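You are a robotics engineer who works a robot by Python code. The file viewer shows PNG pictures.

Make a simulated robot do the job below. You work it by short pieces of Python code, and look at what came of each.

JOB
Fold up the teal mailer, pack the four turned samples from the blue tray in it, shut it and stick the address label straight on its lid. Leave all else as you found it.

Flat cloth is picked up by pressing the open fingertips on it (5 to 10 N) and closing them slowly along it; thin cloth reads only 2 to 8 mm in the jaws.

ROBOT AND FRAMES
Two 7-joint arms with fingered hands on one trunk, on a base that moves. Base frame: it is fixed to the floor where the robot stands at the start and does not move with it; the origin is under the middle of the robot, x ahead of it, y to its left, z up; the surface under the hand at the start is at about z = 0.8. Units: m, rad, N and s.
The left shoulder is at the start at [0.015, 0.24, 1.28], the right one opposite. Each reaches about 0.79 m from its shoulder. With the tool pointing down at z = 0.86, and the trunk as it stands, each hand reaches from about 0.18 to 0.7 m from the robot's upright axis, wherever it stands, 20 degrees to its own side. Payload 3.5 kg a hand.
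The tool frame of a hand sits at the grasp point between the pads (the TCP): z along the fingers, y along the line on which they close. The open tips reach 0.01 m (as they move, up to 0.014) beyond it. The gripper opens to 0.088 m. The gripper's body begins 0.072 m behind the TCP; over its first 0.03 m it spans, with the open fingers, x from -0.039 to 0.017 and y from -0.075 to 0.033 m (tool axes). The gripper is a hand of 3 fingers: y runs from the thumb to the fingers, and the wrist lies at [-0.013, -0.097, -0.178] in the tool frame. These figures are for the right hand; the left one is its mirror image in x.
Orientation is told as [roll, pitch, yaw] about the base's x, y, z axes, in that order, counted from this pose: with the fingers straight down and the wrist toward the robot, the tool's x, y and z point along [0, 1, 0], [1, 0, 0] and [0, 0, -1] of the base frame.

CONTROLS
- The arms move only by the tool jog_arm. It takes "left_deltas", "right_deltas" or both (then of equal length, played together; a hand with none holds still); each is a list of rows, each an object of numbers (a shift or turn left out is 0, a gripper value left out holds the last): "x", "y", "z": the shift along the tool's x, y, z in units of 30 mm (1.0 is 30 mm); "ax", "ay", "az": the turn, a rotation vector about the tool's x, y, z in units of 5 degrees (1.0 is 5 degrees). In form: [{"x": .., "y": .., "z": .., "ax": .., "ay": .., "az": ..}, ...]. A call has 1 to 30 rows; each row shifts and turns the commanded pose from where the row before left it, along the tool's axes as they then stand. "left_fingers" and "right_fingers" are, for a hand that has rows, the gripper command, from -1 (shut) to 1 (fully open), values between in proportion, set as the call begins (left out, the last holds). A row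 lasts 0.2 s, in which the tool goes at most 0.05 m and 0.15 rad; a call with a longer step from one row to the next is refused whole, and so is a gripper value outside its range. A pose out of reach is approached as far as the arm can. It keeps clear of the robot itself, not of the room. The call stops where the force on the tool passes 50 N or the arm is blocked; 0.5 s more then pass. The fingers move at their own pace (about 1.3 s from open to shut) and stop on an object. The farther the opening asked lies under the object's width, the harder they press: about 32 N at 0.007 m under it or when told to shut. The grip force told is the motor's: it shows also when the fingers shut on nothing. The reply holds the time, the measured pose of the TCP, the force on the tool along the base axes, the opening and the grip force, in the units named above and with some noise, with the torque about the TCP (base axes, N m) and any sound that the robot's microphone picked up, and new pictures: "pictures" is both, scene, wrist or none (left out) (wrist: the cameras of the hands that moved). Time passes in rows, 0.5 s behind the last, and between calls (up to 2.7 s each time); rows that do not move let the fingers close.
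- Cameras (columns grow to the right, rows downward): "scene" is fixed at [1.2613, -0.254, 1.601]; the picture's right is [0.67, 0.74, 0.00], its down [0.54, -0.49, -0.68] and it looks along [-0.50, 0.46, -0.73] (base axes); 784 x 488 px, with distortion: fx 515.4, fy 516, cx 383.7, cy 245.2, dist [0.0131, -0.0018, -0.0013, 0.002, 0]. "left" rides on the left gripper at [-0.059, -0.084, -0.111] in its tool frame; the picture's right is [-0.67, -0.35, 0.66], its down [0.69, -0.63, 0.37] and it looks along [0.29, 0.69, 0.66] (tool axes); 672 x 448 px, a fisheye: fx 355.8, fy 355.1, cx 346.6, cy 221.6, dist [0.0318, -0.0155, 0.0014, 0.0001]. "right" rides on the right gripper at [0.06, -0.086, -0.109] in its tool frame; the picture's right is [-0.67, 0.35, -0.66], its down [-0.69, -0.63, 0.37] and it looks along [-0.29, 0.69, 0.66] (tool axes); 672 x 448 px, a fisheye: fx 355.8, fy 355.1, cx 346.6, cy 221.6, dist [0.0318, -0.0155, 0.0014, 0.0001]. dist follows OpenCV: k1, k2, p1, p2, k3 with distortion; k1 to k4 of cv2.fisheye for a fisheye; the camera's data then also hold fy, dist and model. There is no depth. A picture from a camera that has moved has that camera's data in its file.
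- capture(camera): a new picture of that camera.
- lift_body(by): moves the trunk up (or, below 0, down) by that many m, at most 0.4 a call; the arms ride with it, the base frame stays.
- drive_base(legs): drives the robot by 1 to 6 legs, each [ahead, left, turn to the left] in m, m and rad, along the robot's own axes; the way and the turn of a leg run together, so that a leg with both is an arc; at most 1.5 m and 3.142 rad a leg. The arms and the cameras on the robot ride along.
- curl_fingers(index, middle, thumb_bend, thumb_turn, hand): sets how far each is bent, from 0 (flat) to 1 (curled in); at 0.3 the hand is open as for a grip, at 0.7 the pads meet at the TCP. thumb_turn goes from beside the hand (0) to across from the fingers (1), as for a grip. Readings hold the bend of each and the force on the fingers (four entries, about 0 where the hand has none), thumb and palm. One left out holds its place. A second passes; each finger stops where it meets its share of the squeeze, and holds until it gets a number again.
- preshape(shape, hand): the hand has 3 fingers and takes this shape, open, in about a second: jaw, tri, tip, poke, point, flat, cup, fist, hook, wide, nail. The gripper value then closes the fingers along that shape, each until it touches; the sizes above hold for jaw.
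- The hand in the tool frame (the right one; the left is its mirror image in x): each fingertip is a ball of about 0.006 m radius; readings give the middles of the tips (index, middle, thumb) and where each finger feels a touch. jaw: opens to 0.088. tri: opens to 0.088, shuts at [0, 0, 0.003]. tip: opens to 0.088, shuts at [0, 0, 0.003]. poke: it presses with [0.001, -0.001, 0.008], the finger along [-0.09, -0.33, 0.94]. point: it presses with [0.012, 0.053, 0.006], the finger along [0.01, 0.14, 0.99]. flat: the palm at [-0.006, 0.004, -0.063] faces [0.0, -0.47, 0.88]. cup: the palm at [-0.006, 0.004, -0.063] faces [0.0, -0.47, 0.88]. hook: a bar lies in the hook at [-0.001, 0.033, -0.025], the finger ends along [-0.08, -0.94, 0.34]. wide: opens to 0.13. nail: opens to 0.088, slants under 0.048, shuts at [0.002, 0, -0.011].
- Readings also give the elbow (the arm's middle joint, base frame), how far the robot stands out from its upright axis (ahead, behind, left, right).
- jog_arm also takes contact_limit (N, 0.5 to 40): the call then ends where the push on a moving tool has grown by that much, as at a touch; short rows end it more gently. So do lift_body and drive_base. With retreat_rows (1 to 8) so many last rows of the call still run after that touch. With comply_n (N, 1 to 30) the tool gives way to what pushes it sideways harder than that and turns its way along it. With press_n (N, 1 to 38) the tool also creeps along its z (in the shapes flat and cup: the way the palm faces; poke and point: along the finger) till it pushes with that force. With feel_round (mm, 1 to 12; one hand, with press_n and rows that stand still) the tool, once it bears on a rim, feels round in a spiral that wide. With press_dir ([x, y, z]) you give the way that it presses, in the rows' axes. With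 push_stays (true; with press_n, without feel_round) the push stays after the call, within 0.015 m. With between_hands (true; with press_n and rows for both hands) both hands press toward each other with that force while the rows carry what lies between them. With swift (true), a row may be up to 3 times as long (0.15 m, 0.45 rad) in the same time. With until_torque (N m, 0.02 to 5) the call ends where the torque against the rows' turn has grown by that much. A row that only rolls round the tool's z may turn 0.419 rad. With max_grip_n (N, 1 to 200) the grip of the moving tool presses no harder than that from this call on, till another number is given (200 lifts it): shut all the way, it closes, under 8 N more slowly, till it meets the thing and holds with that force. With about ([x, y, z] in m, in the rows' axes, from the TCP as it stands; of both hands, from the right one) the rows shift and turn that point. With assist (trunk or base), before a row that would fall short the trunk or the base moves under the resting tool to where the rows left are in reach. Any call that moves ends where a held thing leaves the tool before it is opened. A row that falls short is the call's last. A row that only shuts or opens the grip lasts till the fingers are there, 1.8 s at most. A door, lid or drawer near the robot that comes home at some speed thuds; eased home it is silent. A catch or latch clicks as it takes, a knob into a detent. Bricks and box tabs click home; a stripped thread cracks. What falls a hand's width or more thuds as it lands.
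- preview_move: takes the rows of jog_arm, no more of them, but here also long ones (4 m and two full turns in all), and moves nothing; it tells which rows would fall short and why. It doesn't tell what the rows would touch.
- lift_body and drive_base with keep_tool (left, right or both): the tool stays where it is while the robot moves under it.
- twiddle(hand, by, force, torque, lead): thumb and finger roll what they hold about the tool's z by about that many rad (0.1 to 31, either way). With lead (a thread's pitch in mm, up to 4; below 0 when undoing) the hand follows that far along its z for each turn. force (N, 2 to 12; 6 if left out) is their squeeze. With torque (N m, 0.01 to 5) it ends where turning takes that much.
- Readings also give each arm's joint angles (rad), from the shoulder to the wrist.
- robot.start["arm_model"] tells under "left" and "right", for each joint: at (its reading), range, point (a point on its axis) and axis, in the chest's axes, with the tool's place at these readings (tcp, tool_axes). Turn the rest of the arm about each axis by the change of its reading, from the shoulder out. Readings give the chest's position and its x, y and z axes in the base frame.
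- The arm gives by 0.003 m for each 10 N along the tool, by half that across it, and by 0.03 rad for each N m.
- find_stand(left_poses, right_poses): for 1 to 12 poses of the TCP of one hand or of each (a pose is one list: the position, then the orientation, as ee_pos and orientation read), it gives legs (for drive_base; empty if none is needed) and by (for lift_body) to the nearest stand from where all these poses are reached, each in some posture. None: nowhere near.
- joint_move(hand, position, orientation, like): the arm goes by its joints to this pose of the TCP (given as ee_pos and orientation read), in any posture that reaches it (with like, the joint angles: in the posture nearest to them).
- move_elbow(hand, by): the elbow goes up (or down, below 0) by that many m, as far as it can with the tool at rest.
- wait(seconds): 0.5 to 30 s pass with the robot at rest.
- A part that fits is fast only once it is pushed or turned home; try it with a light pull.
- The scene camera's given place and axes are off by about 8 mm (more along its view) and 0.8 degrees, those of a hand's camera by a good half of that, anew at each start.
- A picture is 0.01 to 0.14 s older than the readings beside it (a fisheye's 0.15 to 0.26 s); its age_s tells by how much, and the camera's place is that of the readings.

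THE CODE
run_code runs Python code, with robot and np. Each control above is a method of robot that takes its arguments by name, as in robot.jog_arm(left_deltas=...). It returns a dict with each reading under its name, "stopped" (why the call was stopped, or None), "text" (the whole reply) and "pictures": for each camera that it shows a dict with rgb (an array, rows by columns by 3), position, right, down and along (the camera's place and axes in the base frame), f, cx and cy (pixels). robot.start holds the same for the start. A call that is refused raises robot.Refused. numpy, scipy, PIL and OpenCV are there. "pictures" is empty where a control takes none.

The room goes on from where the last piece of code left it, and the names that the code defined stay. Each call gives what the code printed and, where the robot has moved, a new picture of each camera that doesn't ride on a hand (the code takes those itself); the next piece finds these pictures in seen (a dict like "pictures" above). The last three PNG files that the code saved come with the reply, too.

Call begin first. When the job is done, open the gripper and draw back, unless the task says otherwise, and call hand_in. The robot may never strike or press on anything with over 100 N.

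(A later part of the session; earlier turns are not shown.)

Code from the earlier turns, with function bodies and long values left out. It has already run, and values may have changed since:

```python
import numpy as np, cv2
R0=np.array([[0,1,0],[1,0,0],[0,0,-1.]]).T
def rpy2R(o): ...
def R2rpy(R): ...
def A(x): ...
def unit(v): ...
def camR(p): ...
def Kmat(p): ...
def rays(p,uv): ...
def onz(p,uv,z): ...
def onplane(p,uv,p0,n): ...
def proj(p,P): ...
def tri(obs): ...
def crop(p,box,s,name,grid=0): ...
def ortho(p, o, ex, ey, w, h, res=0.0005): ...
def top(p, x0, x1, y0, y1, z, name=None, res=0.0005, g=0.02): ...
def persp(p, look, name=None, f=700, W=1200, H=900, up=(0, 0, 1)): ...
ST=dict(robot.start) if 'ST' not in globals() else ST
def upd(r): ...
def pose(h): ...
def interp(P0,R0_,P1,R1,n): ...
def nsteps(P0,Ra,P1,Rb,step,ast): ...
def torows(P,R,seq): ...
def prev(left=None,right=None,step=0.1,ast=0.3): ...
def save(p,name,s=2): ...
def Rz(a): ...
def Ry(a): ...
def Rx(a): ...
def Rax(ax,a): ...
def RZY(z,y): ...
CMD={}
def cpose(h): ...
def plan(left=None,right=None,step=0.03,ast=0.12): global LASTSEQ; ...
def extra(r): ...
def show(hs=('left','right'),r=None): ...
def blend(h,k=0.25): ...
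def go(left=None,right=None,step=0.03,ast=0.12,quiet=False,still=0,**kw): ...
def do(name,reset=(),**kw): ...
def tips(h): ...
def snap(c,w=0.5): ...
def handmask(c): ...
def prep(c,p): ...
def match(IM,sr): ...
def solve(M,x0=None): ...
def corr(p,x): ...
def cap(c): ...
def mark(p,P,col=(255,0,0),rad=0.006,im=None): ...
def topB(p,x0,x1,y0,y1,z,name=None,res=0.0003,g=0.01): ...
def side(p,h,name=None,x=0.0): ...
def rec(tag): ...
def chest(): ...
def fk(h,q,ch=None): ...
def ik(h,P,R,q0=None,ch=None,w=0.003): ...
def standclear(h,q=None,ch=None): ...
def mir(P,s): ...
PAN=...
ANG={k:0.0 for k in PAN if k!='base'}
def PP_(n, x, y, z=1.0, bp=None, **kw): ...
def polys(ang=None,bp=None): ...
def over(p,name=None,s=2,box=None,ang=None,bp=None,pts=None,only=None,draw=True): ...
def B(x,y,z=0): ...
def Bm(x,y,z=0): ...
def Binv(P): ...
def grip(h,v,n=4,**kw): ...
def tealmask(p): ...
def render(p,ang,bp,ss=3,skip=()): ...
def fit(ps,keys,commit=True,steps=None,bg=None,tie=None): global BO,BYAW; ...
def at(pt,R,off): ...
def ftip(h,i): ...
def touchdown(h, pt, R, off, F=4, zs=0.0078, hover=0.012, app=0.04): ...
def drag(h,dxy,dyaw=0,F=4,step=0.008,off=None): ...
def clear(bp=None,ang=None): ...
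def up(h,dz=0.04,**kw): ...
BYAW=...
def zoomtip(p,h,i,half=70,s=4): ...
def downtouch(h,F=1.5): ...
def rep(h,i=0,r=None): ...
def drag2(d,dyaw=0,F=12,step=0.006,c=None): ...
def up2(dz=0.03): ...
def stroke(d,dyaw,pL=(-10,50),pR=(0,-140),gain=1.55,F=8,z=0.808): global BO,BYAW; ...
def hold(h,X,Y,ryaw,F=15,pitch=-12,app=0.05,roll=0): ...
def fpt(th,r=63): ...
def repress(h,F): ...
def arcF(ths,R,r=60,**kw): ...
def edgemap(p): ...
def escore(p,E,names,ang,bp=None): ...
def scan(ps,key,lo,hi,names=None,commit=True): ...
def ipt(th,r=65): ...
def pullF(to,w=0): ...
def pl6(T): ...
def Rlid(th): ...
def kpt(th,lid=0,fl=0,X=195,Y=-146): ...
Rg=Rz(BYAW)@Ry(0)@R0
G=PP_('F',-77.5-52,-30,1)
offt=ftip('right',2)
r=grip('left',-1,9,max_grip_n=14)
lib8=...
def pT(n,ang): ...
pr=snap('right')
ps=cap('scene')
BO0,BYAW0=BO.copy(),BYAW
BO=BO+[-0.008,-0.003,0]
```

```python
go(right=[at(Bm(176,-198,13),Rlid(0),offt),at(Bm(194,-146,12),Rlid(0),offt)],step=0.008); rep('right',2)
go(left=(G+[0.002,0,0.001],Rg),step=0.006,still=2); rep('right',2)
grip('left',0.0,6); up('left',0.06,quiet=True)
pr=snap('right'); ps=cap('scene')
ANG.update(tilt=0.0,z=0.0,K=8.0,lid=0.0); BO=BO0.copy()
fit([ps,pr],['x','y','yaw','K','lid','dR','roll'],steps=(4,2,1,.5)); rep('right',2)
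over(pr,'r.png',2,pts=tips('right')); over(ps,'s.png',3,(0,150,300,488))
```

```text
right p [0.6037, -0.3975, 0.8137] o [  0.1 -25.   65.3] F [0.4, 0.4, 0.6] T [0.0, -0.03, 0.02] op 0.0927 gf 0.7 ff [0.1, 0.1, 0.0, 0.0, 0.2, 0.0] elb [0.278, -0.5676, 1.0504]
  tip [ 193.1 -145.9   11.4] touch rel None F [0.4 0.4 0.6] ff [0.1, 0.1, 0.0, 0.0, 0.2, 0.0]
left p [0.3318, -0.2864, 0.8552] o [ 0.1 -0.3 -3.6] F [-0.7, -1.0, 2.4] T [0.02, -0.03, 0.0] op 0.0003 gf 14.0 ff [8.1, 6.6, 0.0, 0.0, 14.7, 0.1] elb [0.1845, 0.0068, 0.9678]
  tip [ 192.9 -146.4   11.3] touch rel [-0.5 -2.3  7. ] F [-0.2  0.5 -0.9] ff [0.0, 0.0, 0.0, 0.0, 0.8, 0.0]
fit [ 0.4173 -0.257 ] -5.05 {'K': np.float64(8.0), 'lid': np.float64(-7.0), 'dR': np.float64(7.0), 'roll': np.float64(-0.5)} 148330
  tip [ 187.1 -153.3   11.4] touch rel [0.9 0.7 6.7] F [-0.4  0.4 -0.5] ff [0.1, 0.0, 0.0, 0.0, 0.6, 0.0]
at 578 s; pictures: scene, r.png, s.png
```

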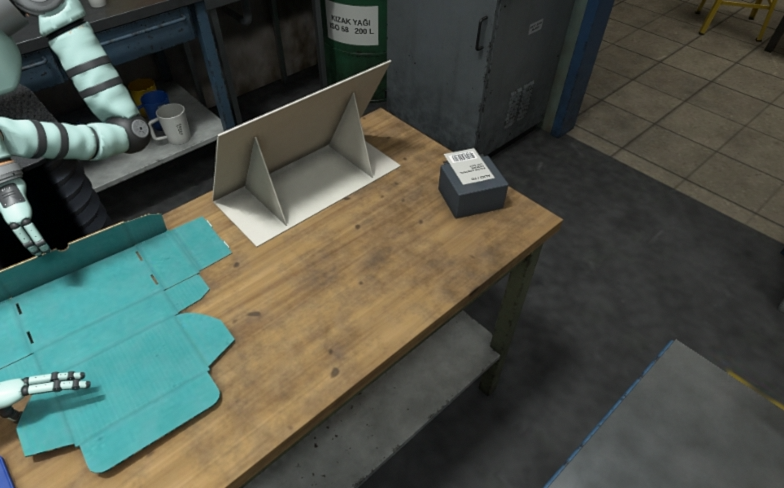

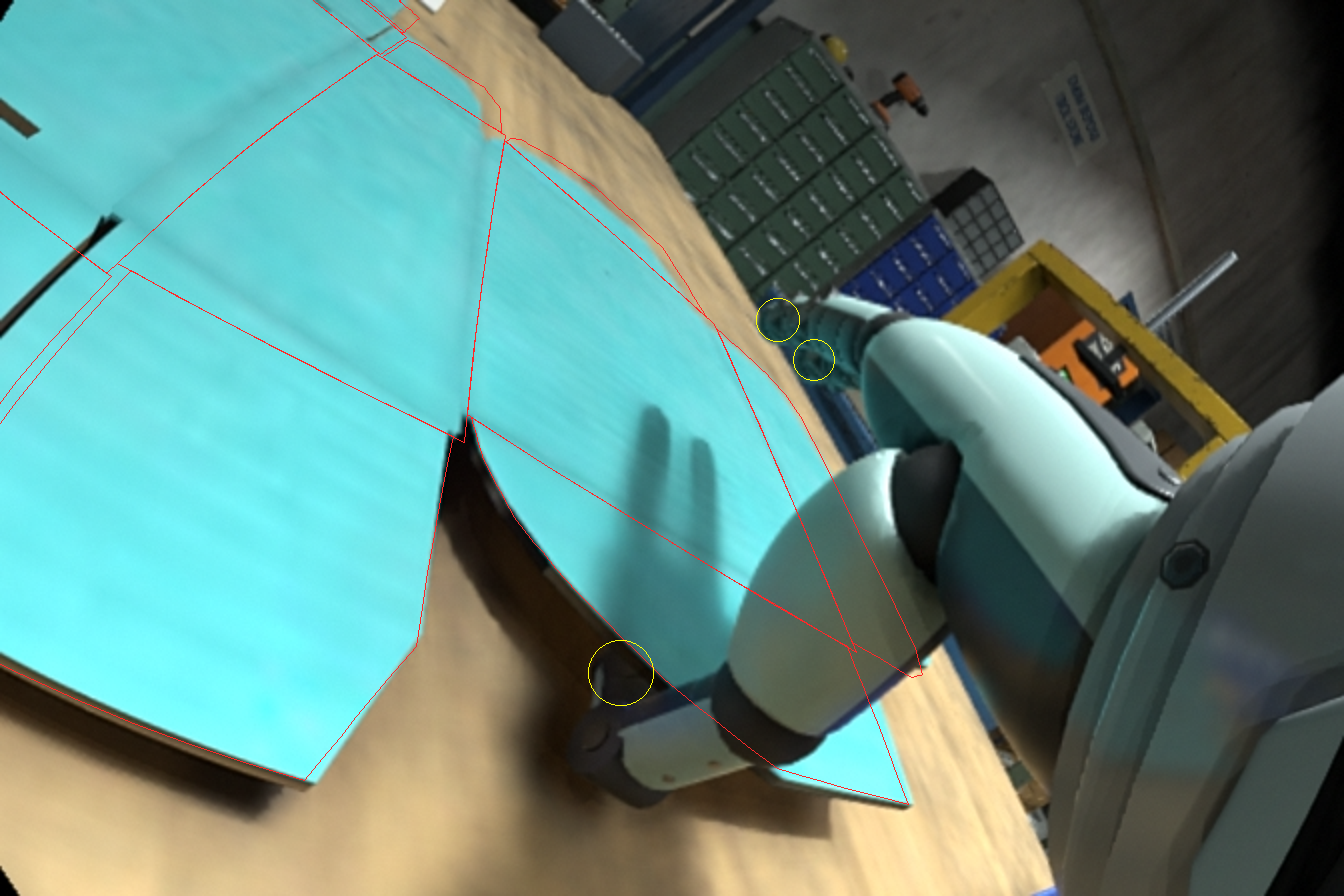

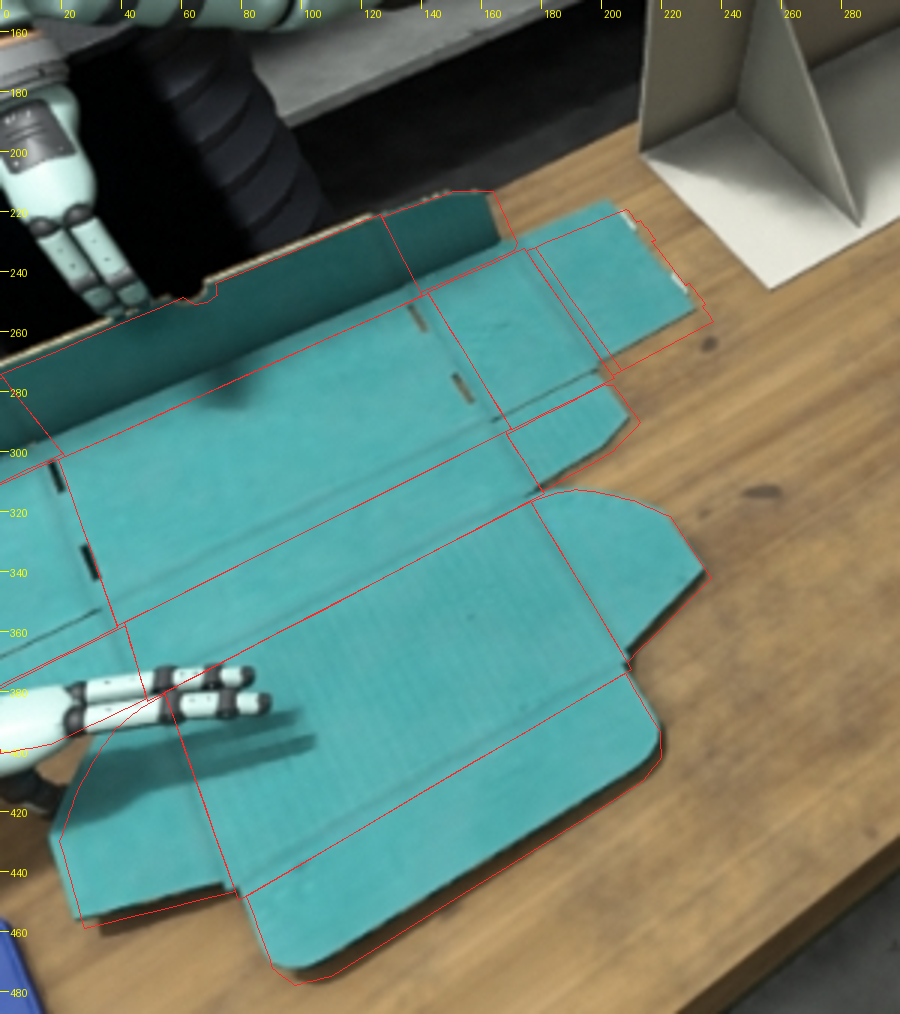

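```python
BO=A([0.412,-0.265,0.8]); BYAW=-4.6; ANG.update(tilt=0.,roll=0.,z=0.,K=7.,lid=0.,dR=5.)
up('left',0.02,quiet=True); do('preshape',shape='poke',hand='left'); do('wait',seconds=1.0); print(ST['left_fingertips'])
hold('left',-12,40,-62,F=24,app=0.11); print(standclear('left'))
pr=snap('right'); ps=cap('scene')
fit([ps],['x','y','yaw','K','lid'],steps=(2,1,.5)); fit([pr],['dR'],steps=(2,1)); scan(ps,'F',70,100); rep('right',2)
over(pr,'r.png',2,pts=tips('right')); over(ps,'s.png',3,(0,150,300,488))
```

```text
[[-0.0023, -0.0001, 0.0022], [0.0081, -0.0022, -0.0391], [-0.0049, -0.0023, -0.0354]]
  >> stopped in row 4 (left hand): the force on the tool changed by as much as was asked; the commanded pose now lies on the row's line, as far along as the tool got
left p [0.4065, -0.2245, 0.8107] o [ -0.2 -12.8 -66.5] F [-0.1, -0.9, 23.0] T [-0.07, 0.03, -0.02] op 0.0005 gf 0.0 ff [23.7, 0.0, 0.0, 0.1, 0.1, 0.0] elb [0.211, 0.1314, 1.0502]
  tip [-10.8  39.1   9.4] touch rel [-0.  -3.6 -6.3] F [-0.  -0.9 23. ] ff [23.7, 0.0, 0.0, 0.1, 0.1, 0.0]
0.077
fit [ 0.408  -0.2635] -3.7 {'K': np.float64(7.0), 'lid': np.float64(-1.5)} 37942
fit [ 0.408  -0.2635] -3.7 {'dR': np.float64(9.0)} 116214
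F [(88.0, 83), (94.0, 81)] median 74
  tip [ 189.7 -149.8   10.6] touch rel [-0.4  0.4  5.6] F [ 0.3 -0.3 -1.1] ff [0.0, 0.0, 0.1, 0.0, 1.4, 0.1]
at 589 s; pictures: scene, r.png, s.png
```

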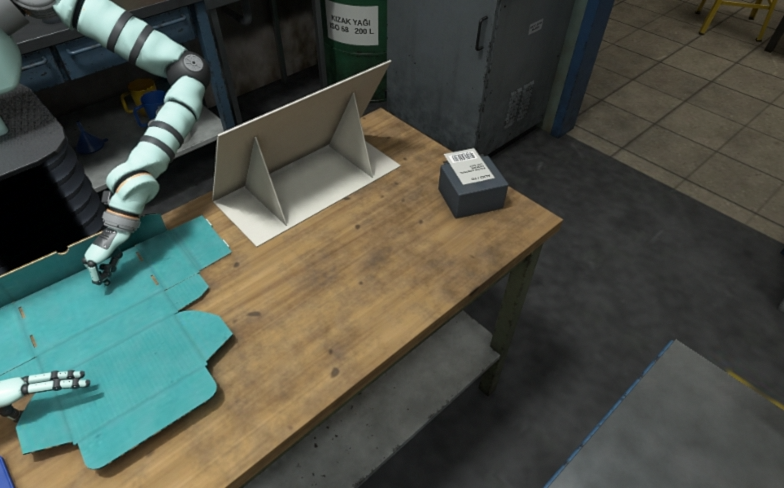

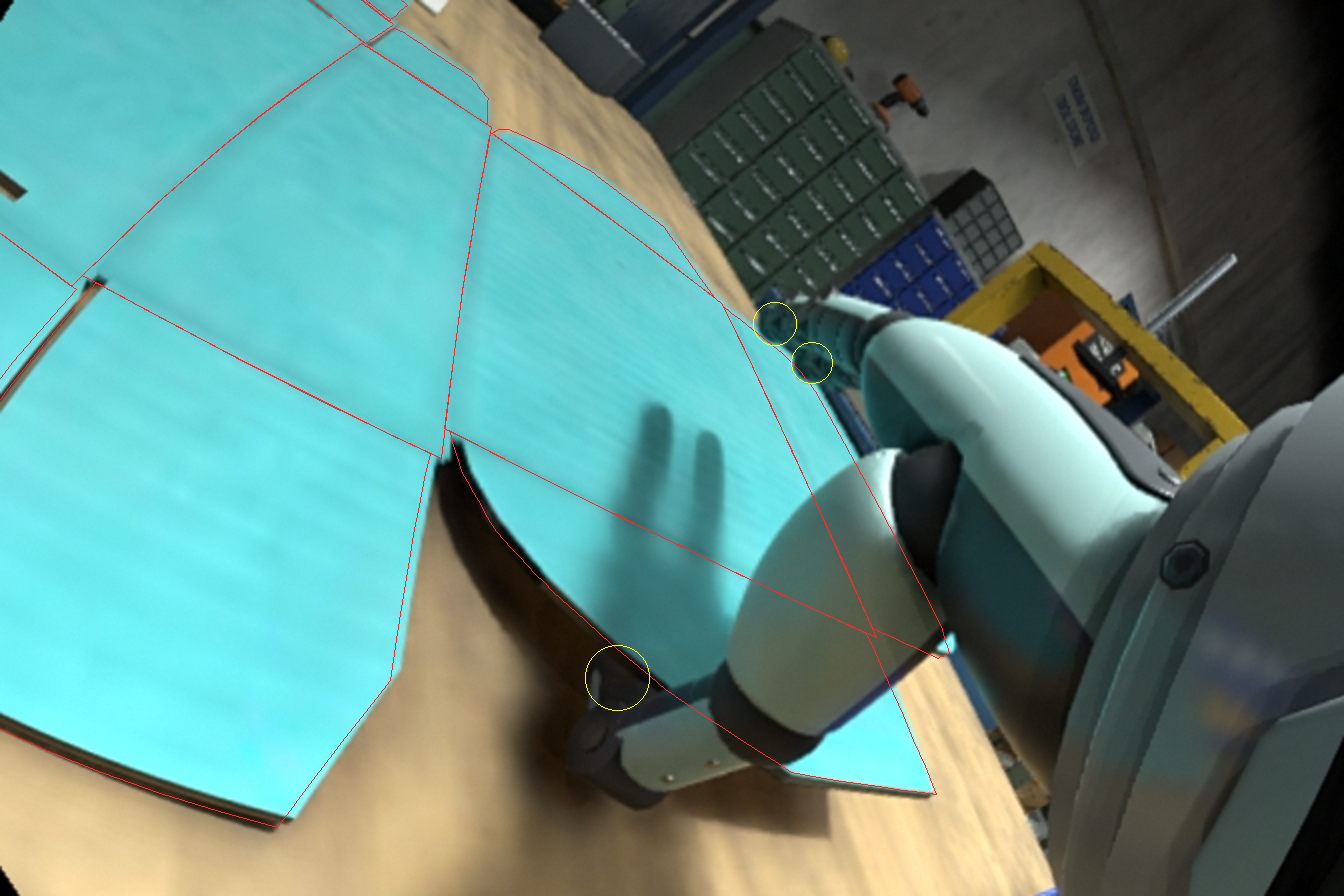

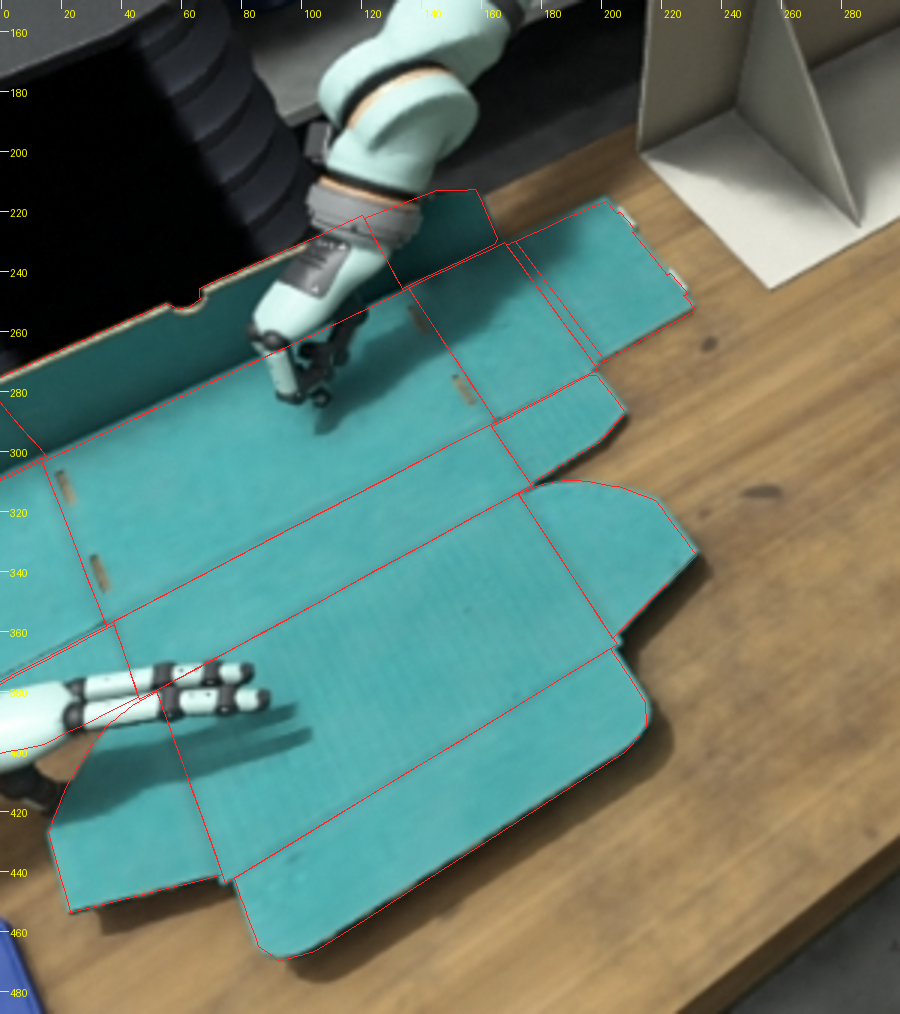

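```python
ANG['F']=90
def kstep(th,lid,fl,X=199,Y=-146,still=2,R=None):
    r=go(right=at(kpt(th,lid,fl,X,Y),Rlid(th) if R is None else R,offt),step=0.008,ast=0.06,still=still,quiet=True); print(th,end=''); rep('right',2,r); return r
for th,lid,fl in ((9,0,10),(15,2,13),(22,4,16),(30,5,17),(40,6,18),(50,6,18)):
    r=kstep(th,lid,fl)
    if ST['right_finger forces'][4]<0.3 or np.linalg.norm(ST['right_contact_force'])>8: break
pr=cap('right'); ps=cap('scene'); ANG.update(K=th,lid=lid,dR=fl)
fit([ps,pr],['x','y','yaw','K','lid','dR'],steps=(2,1,.5)); show('left')
over(pr,'r.png',2,pts=tips('right')); over(ps,'s.png',3,(0,150,300,488))
```

```text
9  tip [ 196.2 -147.9   20.6] touch rel [-1.7  1.7  4.2] F [-2.1 -1.9 -2.1] ff [0.0, 0.0, 0.0, 0.0, 2.6, 0.0]
15  tip [ 192.4 -146.8   36.3] touch rel [-2.1  1.   4.2] F [ 0.3 -1.  -1. ] ff [0.1, 0.1, 0.1, 0.1, 3.4, 0.1]
22  tip [ 185. -146.   54.] touch rel [-1.2  1.7  3.4] F [-0.2 -2.2 -3.9] ff [0.0, 0.1, 0.0, 0.1, 4.0, 0.1]
30  tip [ 176.4 -147.2   69.3] touch rel [-2.1  0.9  4. ] F [-0.5  0.3 -3.7] ff [0.0, 0.0, 0.0, 0.0, 3.3, 0.0]
40  tip [ 161.3 -145.1   86.3] touch rel [-2.6  1.9  2.5] F [ 0.2 -0.4 -3.5] ff [0.1, 0.0, 0.1, 0.0, 3.9, 0.1]
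50  tip [ 143.7 -145.2   98.4] touch rel [-3.7  2.3  1.7] F [ 0.8 -0.  -2.6] ff [0.0, 0.0, 0.1, 0.0, 3.8, 0.1]
fit [ 0.4095 -0.262 ] -3.55 {'K': np.float64(50.0), 'lid': np.float64(4.0), 'dR': np.float64(26.5)} 128105
left p [0.4057, -0.2222, 0.8102] o [ -0.2 -12.8 -66.3] F [-0.5, 2.7, 24.5] T [-0.14, 0.08, -0.02] op 0.0005 gf 0.1 ff [24.8, 0.0, 0.0, 0.1, 0.0, 0.0] elb [0.2089, 0.1332, 1.0486]
at 596 s; pictures: scene, r.png, s.png
```

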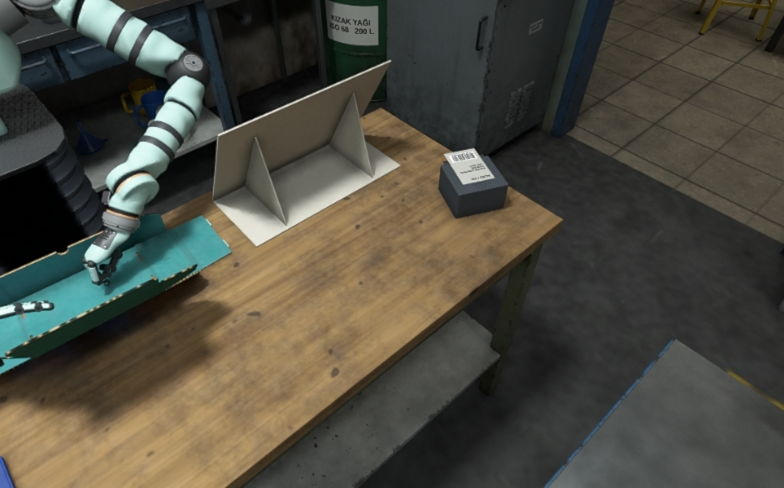

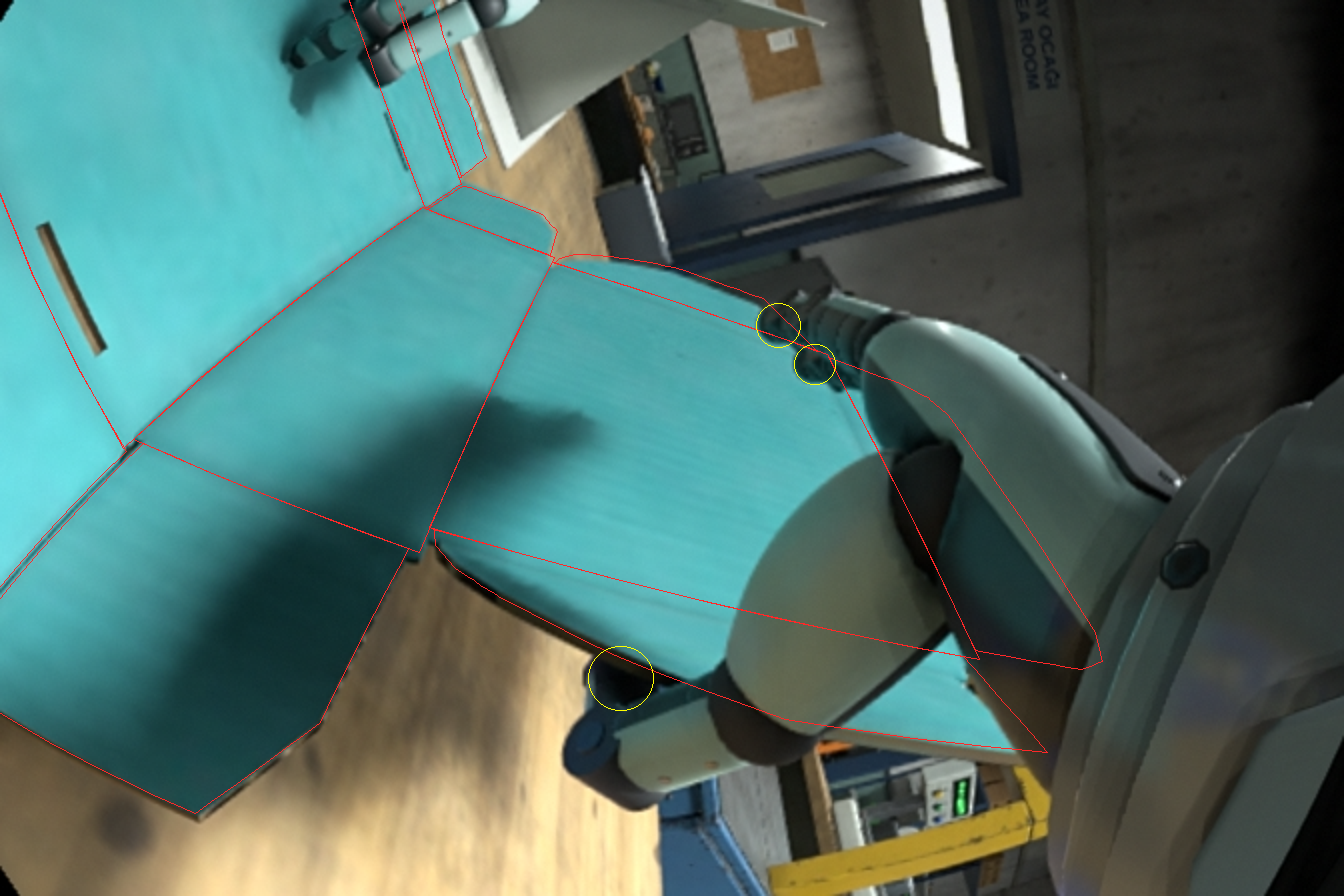

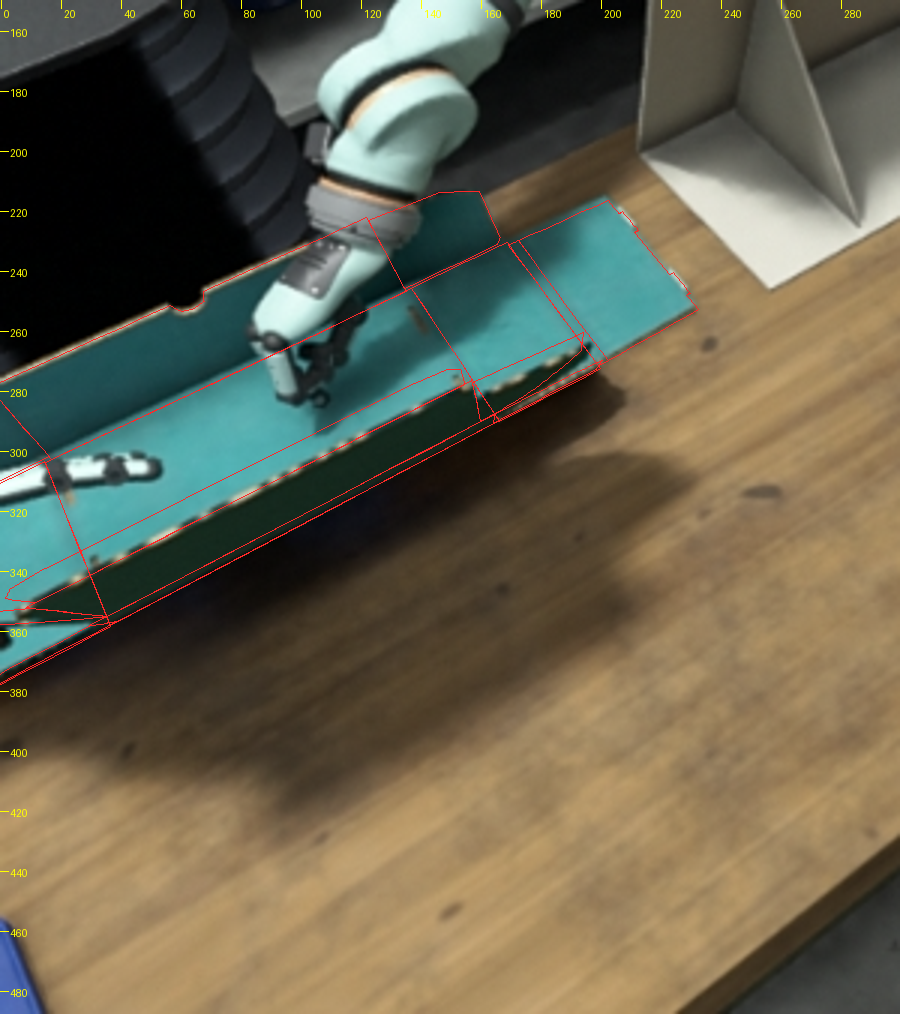

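```python
for th in (58,66,74,82,89,95):
    r=kstep(th,4,26,X=199,Y=-146)
    if ST['right_finger forces'][4]<0.3 or np.linalg.norm(ST['right_contact_force'])>8 or r['short']: break
pr=cap('right'); ps=cap('scene'); pl=cap('left'); ANG.update(K=th,lid=4,dR=26)
fit([ps,pr],['x','y','yaw','K','lid','dR'],steps=(2,1,.5)); show()
over(pr,'r.png',2,pts=tips('right')); over(ps,'s.png',3,(0,100,300,438)); over(pl,'l.png',1.5)
```

```text
58  tip [ 128.  -146.2  107.8] touch rel [-3.3  3.2  1.3] F [ 0.8 -1.6 -3.6] ff [0.0, 0.0, 0.0, 0.0, 5.3, 0.1]
66  tip [ 114.1 -145.3  115.6] touch rel [-4.7  2.5  0.9] F [ 0.9 -0.6 -3.1] ff [0.1, 0.0, 0.0, 0.1, 2.7, 0.0]
74  tip [  96.2 -145.3  120. ] touch rel [-3.3  3.4  1.7] F [ 2.5 -1.  -0.2] ff [0.0, 0.0, 0.0, 0.0, 2.3, 0.0]
82  tip [  78.8 -144.9  122.4] touch rel [-5.2  3.1  1.4] F [ 2.8 -0.5 -0.9] ff [0.0, 0.0, 0.0, 0.0, 1.7, 0.0]
89  tip [  63.7 -143.8  122.7] touch rel [-4.8  3.1  0.8] F [ 2.  -0.8  0.4] ff [0.0, 0.1, 0.0, 0.0, 1.5, 0.1]
95  tip [  52.4 -145.2  120.5] touch rel [-5.9  3.2  0.5] F [ 1.3 -0.2 -0.7] ff [0.1, 0.0, 0.0, 0.0, 1.7, 0.0]
fit [ 0.4065 -0.2535] -5.05 {'K': np.float64(86.5), 'lid': np.float64(6.0), 'dR': np.float64(34.5)} 140049
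left p [0.4058, -0.2236, 0.8088] o [ -0.2 -12.3 -66.4] F [-1.1, 1.3, 23.3] T [0.1, 0.21, -0.02] op 0.0005 gf 0.0 ff [23.9, 0.0, 0.0, 0.0, 0.0, 0.1] elb [0.2115, 0.1307, 1.0526]
right p [0.4525, -0.3792, 0.9223] o [-51.1 -17.8 104.6] F [1.3, -0.3, -0.7] T [-0.02, -0.02, 0.03] op 0.0929 gf 1.0 ff [0.1, 0.0, 0.0, 0.0, 1.7, 0.0] elb [0.1148, -0.6854, 0.9845]
at 605 s; pictures: scene, r.png, s.png, l.png
```

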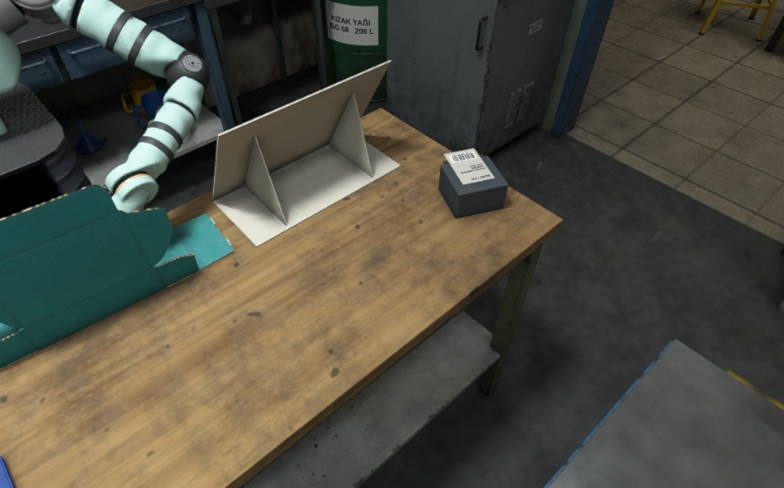

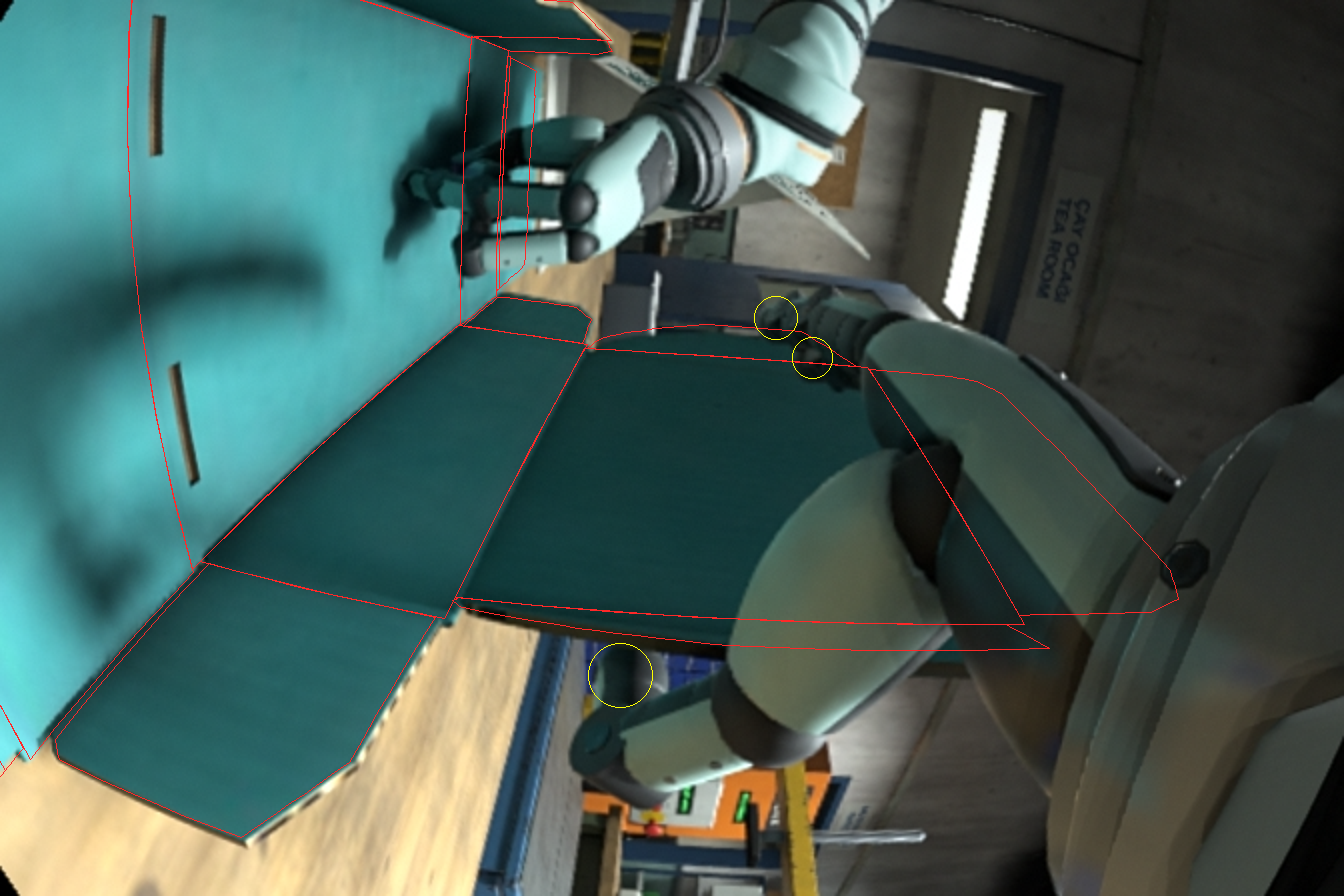

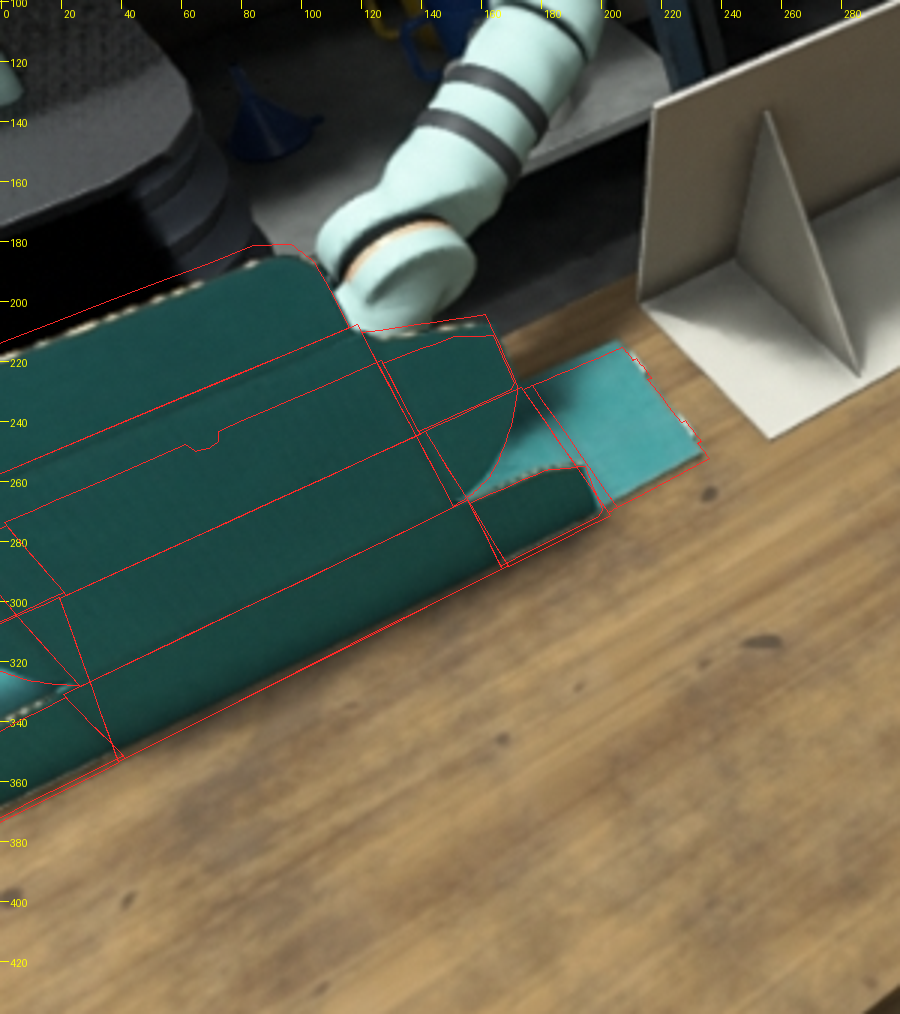

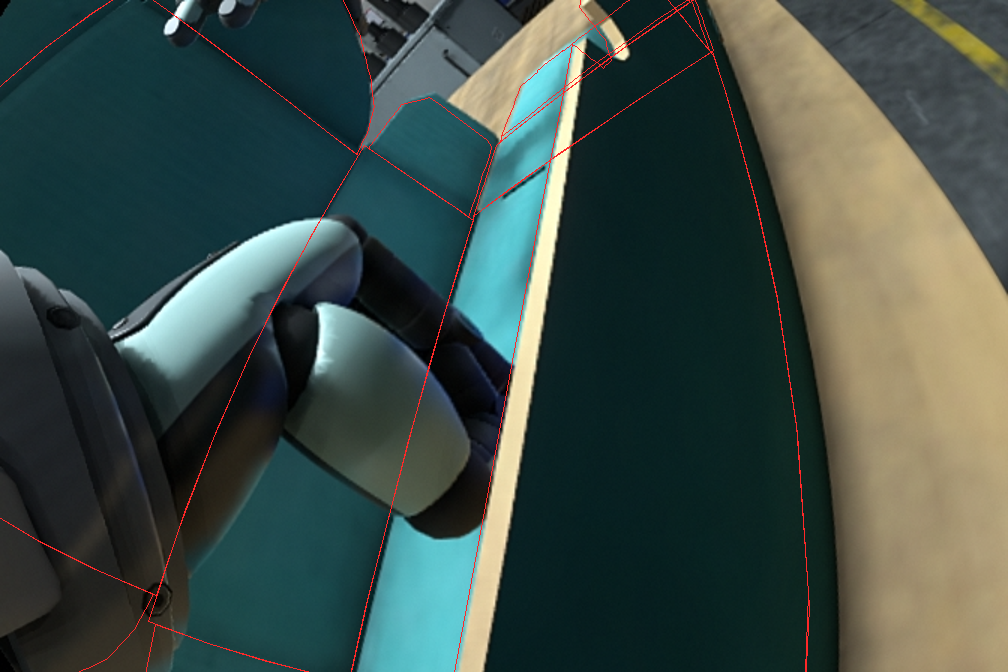

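```python
P,R,J=fk('left',ST['left_joint angles']); print((Binv(J[3:])*1000).round(), (Binv(P+R@A([.013,-.055,-.12]))*1000).round(),(Binv(P+R@A([-.059,-.084,-.111]))*1000).round(), (Binv(P+R@A([0.009,.033,-.07]))*1000).round())
for K in (105,112,120):
    print(K,[(Binv(PP_(n,x,y,1,K=K,lid=3,tuck=0))*1000).round().tolist() for n,x,y in (('dL',216,172),('dL',273,172),('lid',301,108),('tuck',369,82))])
P,R,J=fk('right',ST['right_joint angles']); print((Binv(J[3:])*1000).round())
T=at(kpt(120,3,32,199,-143),Rlid(120),offt); print((Binv(T[0]+T[1]@A([.06,-.086,-.109]))*1000).round(),(Binv(T[0]+T[1]@ftip('right',0))*1000).round(),(Binv(T[0]+T[1]@ftip('right',1))*1000).round())
```

```text
[[-229.  365.  250.]
 [-163.  308.  210.]
 [ -56.  153.  163.]
 [ -36.  116.  127.]] [-30. 106. 116.] [-106.   95.  101.] [12. 19. 86.]
105 [[38.0, 172.0, 134.0], [21.0, 172.0, 188.0], [12.0, 108.0, 215.0], [-9.0, 82.0, 279.0]]
112 [[22.0, 172.0, 128.0], [-2.0, 172.0, 180.0], [-13.0, 108.0, 205.0], [-42.0, 82.0, 267.0]]
120 [[5.0, 172.0, 119.0], [-26.0, 172.0, 167.0], [-41.0, 108.0, 190.0], [-78.0, 82.0, 247.0]]
[[-253. -457.  183.]
 [-170. -409.  176.]
 [ -24. -285.  210.]
 [  -5. -236.  193.]]
[ -82. -234.   79.] [-44. -46. 116.] [-35. -37. 132.]
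at 605 s; pictures: none, as the robot has not moved
```

```python
CMD['left']=pose('left'); P,R=cpose('left'); off=ftip('left',0); tp=P+R@off
Rn=Rz(BYAW-35)@Ry(-15)@R0
r=go(left=at(tp,Rn,off),step=0.004,ast=0.04,press_n=18,press_dir=(R.T@A([0,0,-1.])).tolist()); rep('left',0,r)
repress('left',24)
P,R,J=fk('left',ST['left_joint angles']); print((Binv(J[3:])*1000).round())
r=kstep(88,5,33,X=198,Y=-144)
pr=cap('right'); ps=cap('scene')
fit([ps,pr],['x','y','yaw','K','lid','dR'],steps=(2,1,.5))
over(pr,'r.png',2,pts=tips('right'))
```

```text
left p [0.4072, -0.2208, 0.8085] o [  0.2 -15.1 -40.3] F [-2.3, -0.2, 17.3] T [-0.02, 0.17, 0.0] op 0.0005 gf 0.1 ff [18.2, 0.0, 0.0, 0.1, 0.0, 0.1] elb [0.1183, 0.0925, 0.9707]
  tip [-11.8  34.9   8.8] touch rel [ 1.1 -3.6 -5.9] F [-2.3 -0.4 17.3] ff [18.2, 0.0, 0.0, 0.1, 0.0, 0.1]
  tip [-12.   34.9   9. ] touch rel [ 0.5 -4.2 -5.9] F [-1.9  0.6 23.3] ff [24.1, 0.0, 0.0, 0.1, 0.0, 0.0]
   [-0.0037, -0.0087, -0.0027]
[[-322.  319.  168.]
 [-246.  263.  148.]
 [-110.  125.  157.]
 [ -75.  100.  124.]]
88  tip [  60.9 -142.5  121.3] touch rel [-2.3  3.3  1. ] F [ 0.3 -3.   0.7] ff [0.0, 0.0, 0.1, 0.0, 2.9, 0.0]
fit [ 0.4075 -0.2555] -4.3 {'K': np.float64(85.5), 'lid': np.float64(0.5), 'dR': np.float64(41.0)} 143857
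at 610 s; pictures: scene, r.png
```

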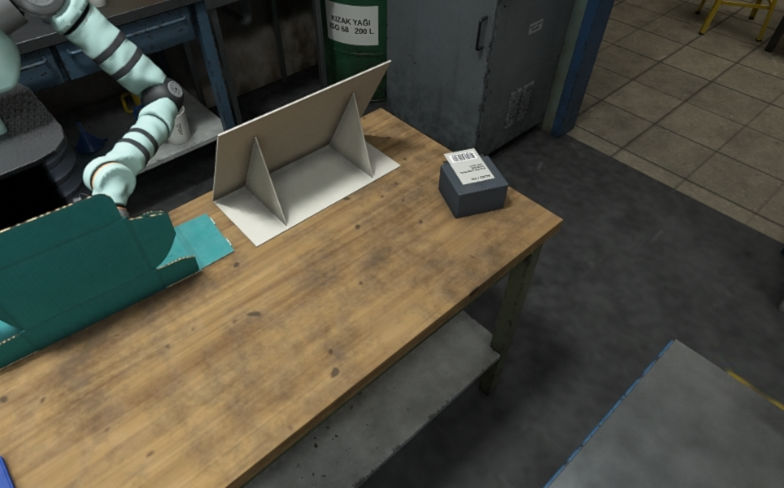

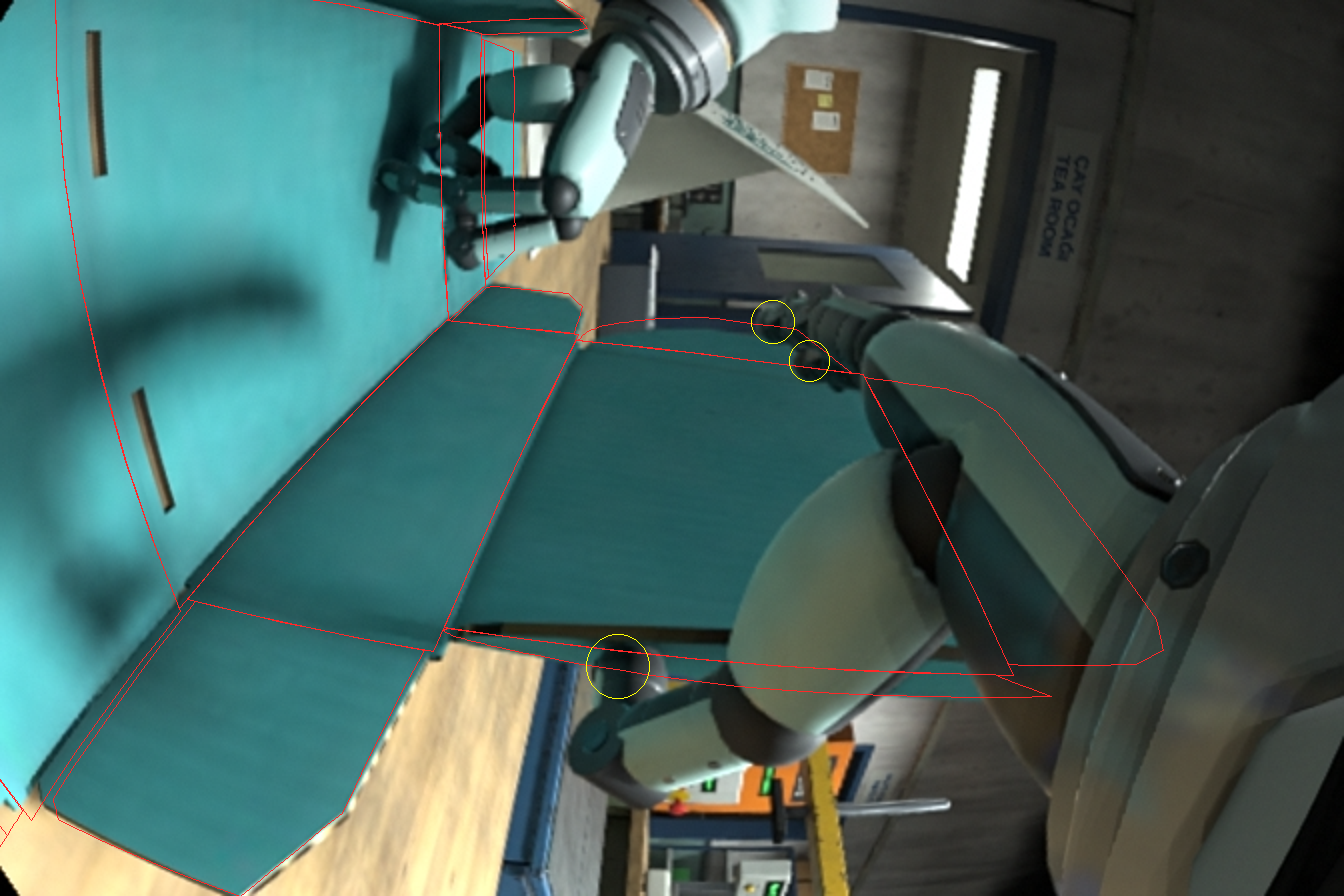

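```python
for th,fl,Y in ((88,42,-136),(92,40,-129),(99,38,-128),(106,38,-128),(112,38,-128),(118,38,-128)):
    r=kstep(th,3,fl,X=196,Y=Y,still=1)
    if ST['right_finger forces'][4]<0.3 or np.linalg.norm(ST['right_contact_force'])>8 or r['short']: break
pr=cap('right'); ps=cap('scene'); ANG.update(K=th-3,lid=3,dR=fl)
fit([ps],['x','y','yaw','K','lid'],steps=(2,1,.5)); show(); scan(pr,'K',95,130,names=['eKR'])
over(pr,'r.png',2,pts=tips('right')); over(ps,'s.png',3,(0,100,300,438))
```

```text
88  tip [  63.7 -133.8  121. ] touch rel [-3.2  4.8 -0.6] F [ 0.9 -3.6  2.4] ff [0.0, 0.0, 0.0, 0.0, 3.0, 0.0]
92  tip [  60.8 -131.   119.1] touch rel [-1.3  5.3 -0.5] F [ 0.7 -3.4  2.3] ff [0.0, 0.0, 0.0, 0.0, 2.9, 0.0]
99  tip [  48.2 -128.9  116.4] touch rel [-1.5  5.1 -0.7] F [ 1.9 -2.7  1.8] ff [0.0, 0.0, 0.1, 0.0, 2.6, 0.0]
106  tip [  35.1 -128.9  114. ] touch rel [-1.3  6.6 -0.3] F [ 0.5 -1.9  0.8] ff [0.0, 0.1, 0.1, 0.0, 1.9, 0.0]
112  tip [  21.6 -128.8  107.2] touch rel [-1.6  5.1  0. ] F [ 1.  -1.3  2.2] ff [0.0, 0.0, 0.1, 0.0, 1.8, 0.1]
118  tip [  11.3 -127.9  102. ] touch rel [-2.6  5.7 -0.6] F [ 0.9 -0.8 -0.2] ff [0.0, 0.1, 0.0, 0.1, 1.6, 0.1]
fit [ 0.3975 -0.2505] -5.5 {'K': np.float64(103.0), 'lid': np.float64(-1.5)} 26506
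left p [0.407, -0.2208, 0.8086] o [  0.1 -15.3 -40.3] F [-1.7, 2.5, 24.2] T [0.01, 0.19, -0.02] op 0.0005 gf 0.0 ff [24.6, 0.0, 0.0, 0.0, 0.0, 0.0] elb [0.115, 0.0918, 0.9682]
right p [0.4092, -0.3525, 0.9024] o [-61.9 -12.5 107.6] F [0.8, -0.9, -0.2] T [0.0, 0.01, 0.02] op 0.0926 gf 0.5 ff [0.0, 0.1, 0.0, 0.1, 1.6, 0.1] elb [0.066, -0.6702, 0.961]
K [(127.0, 14), (120.0, 14), (113.0, 13)] median 13
at 616 s; pictures: scene, r.png, s.png
```

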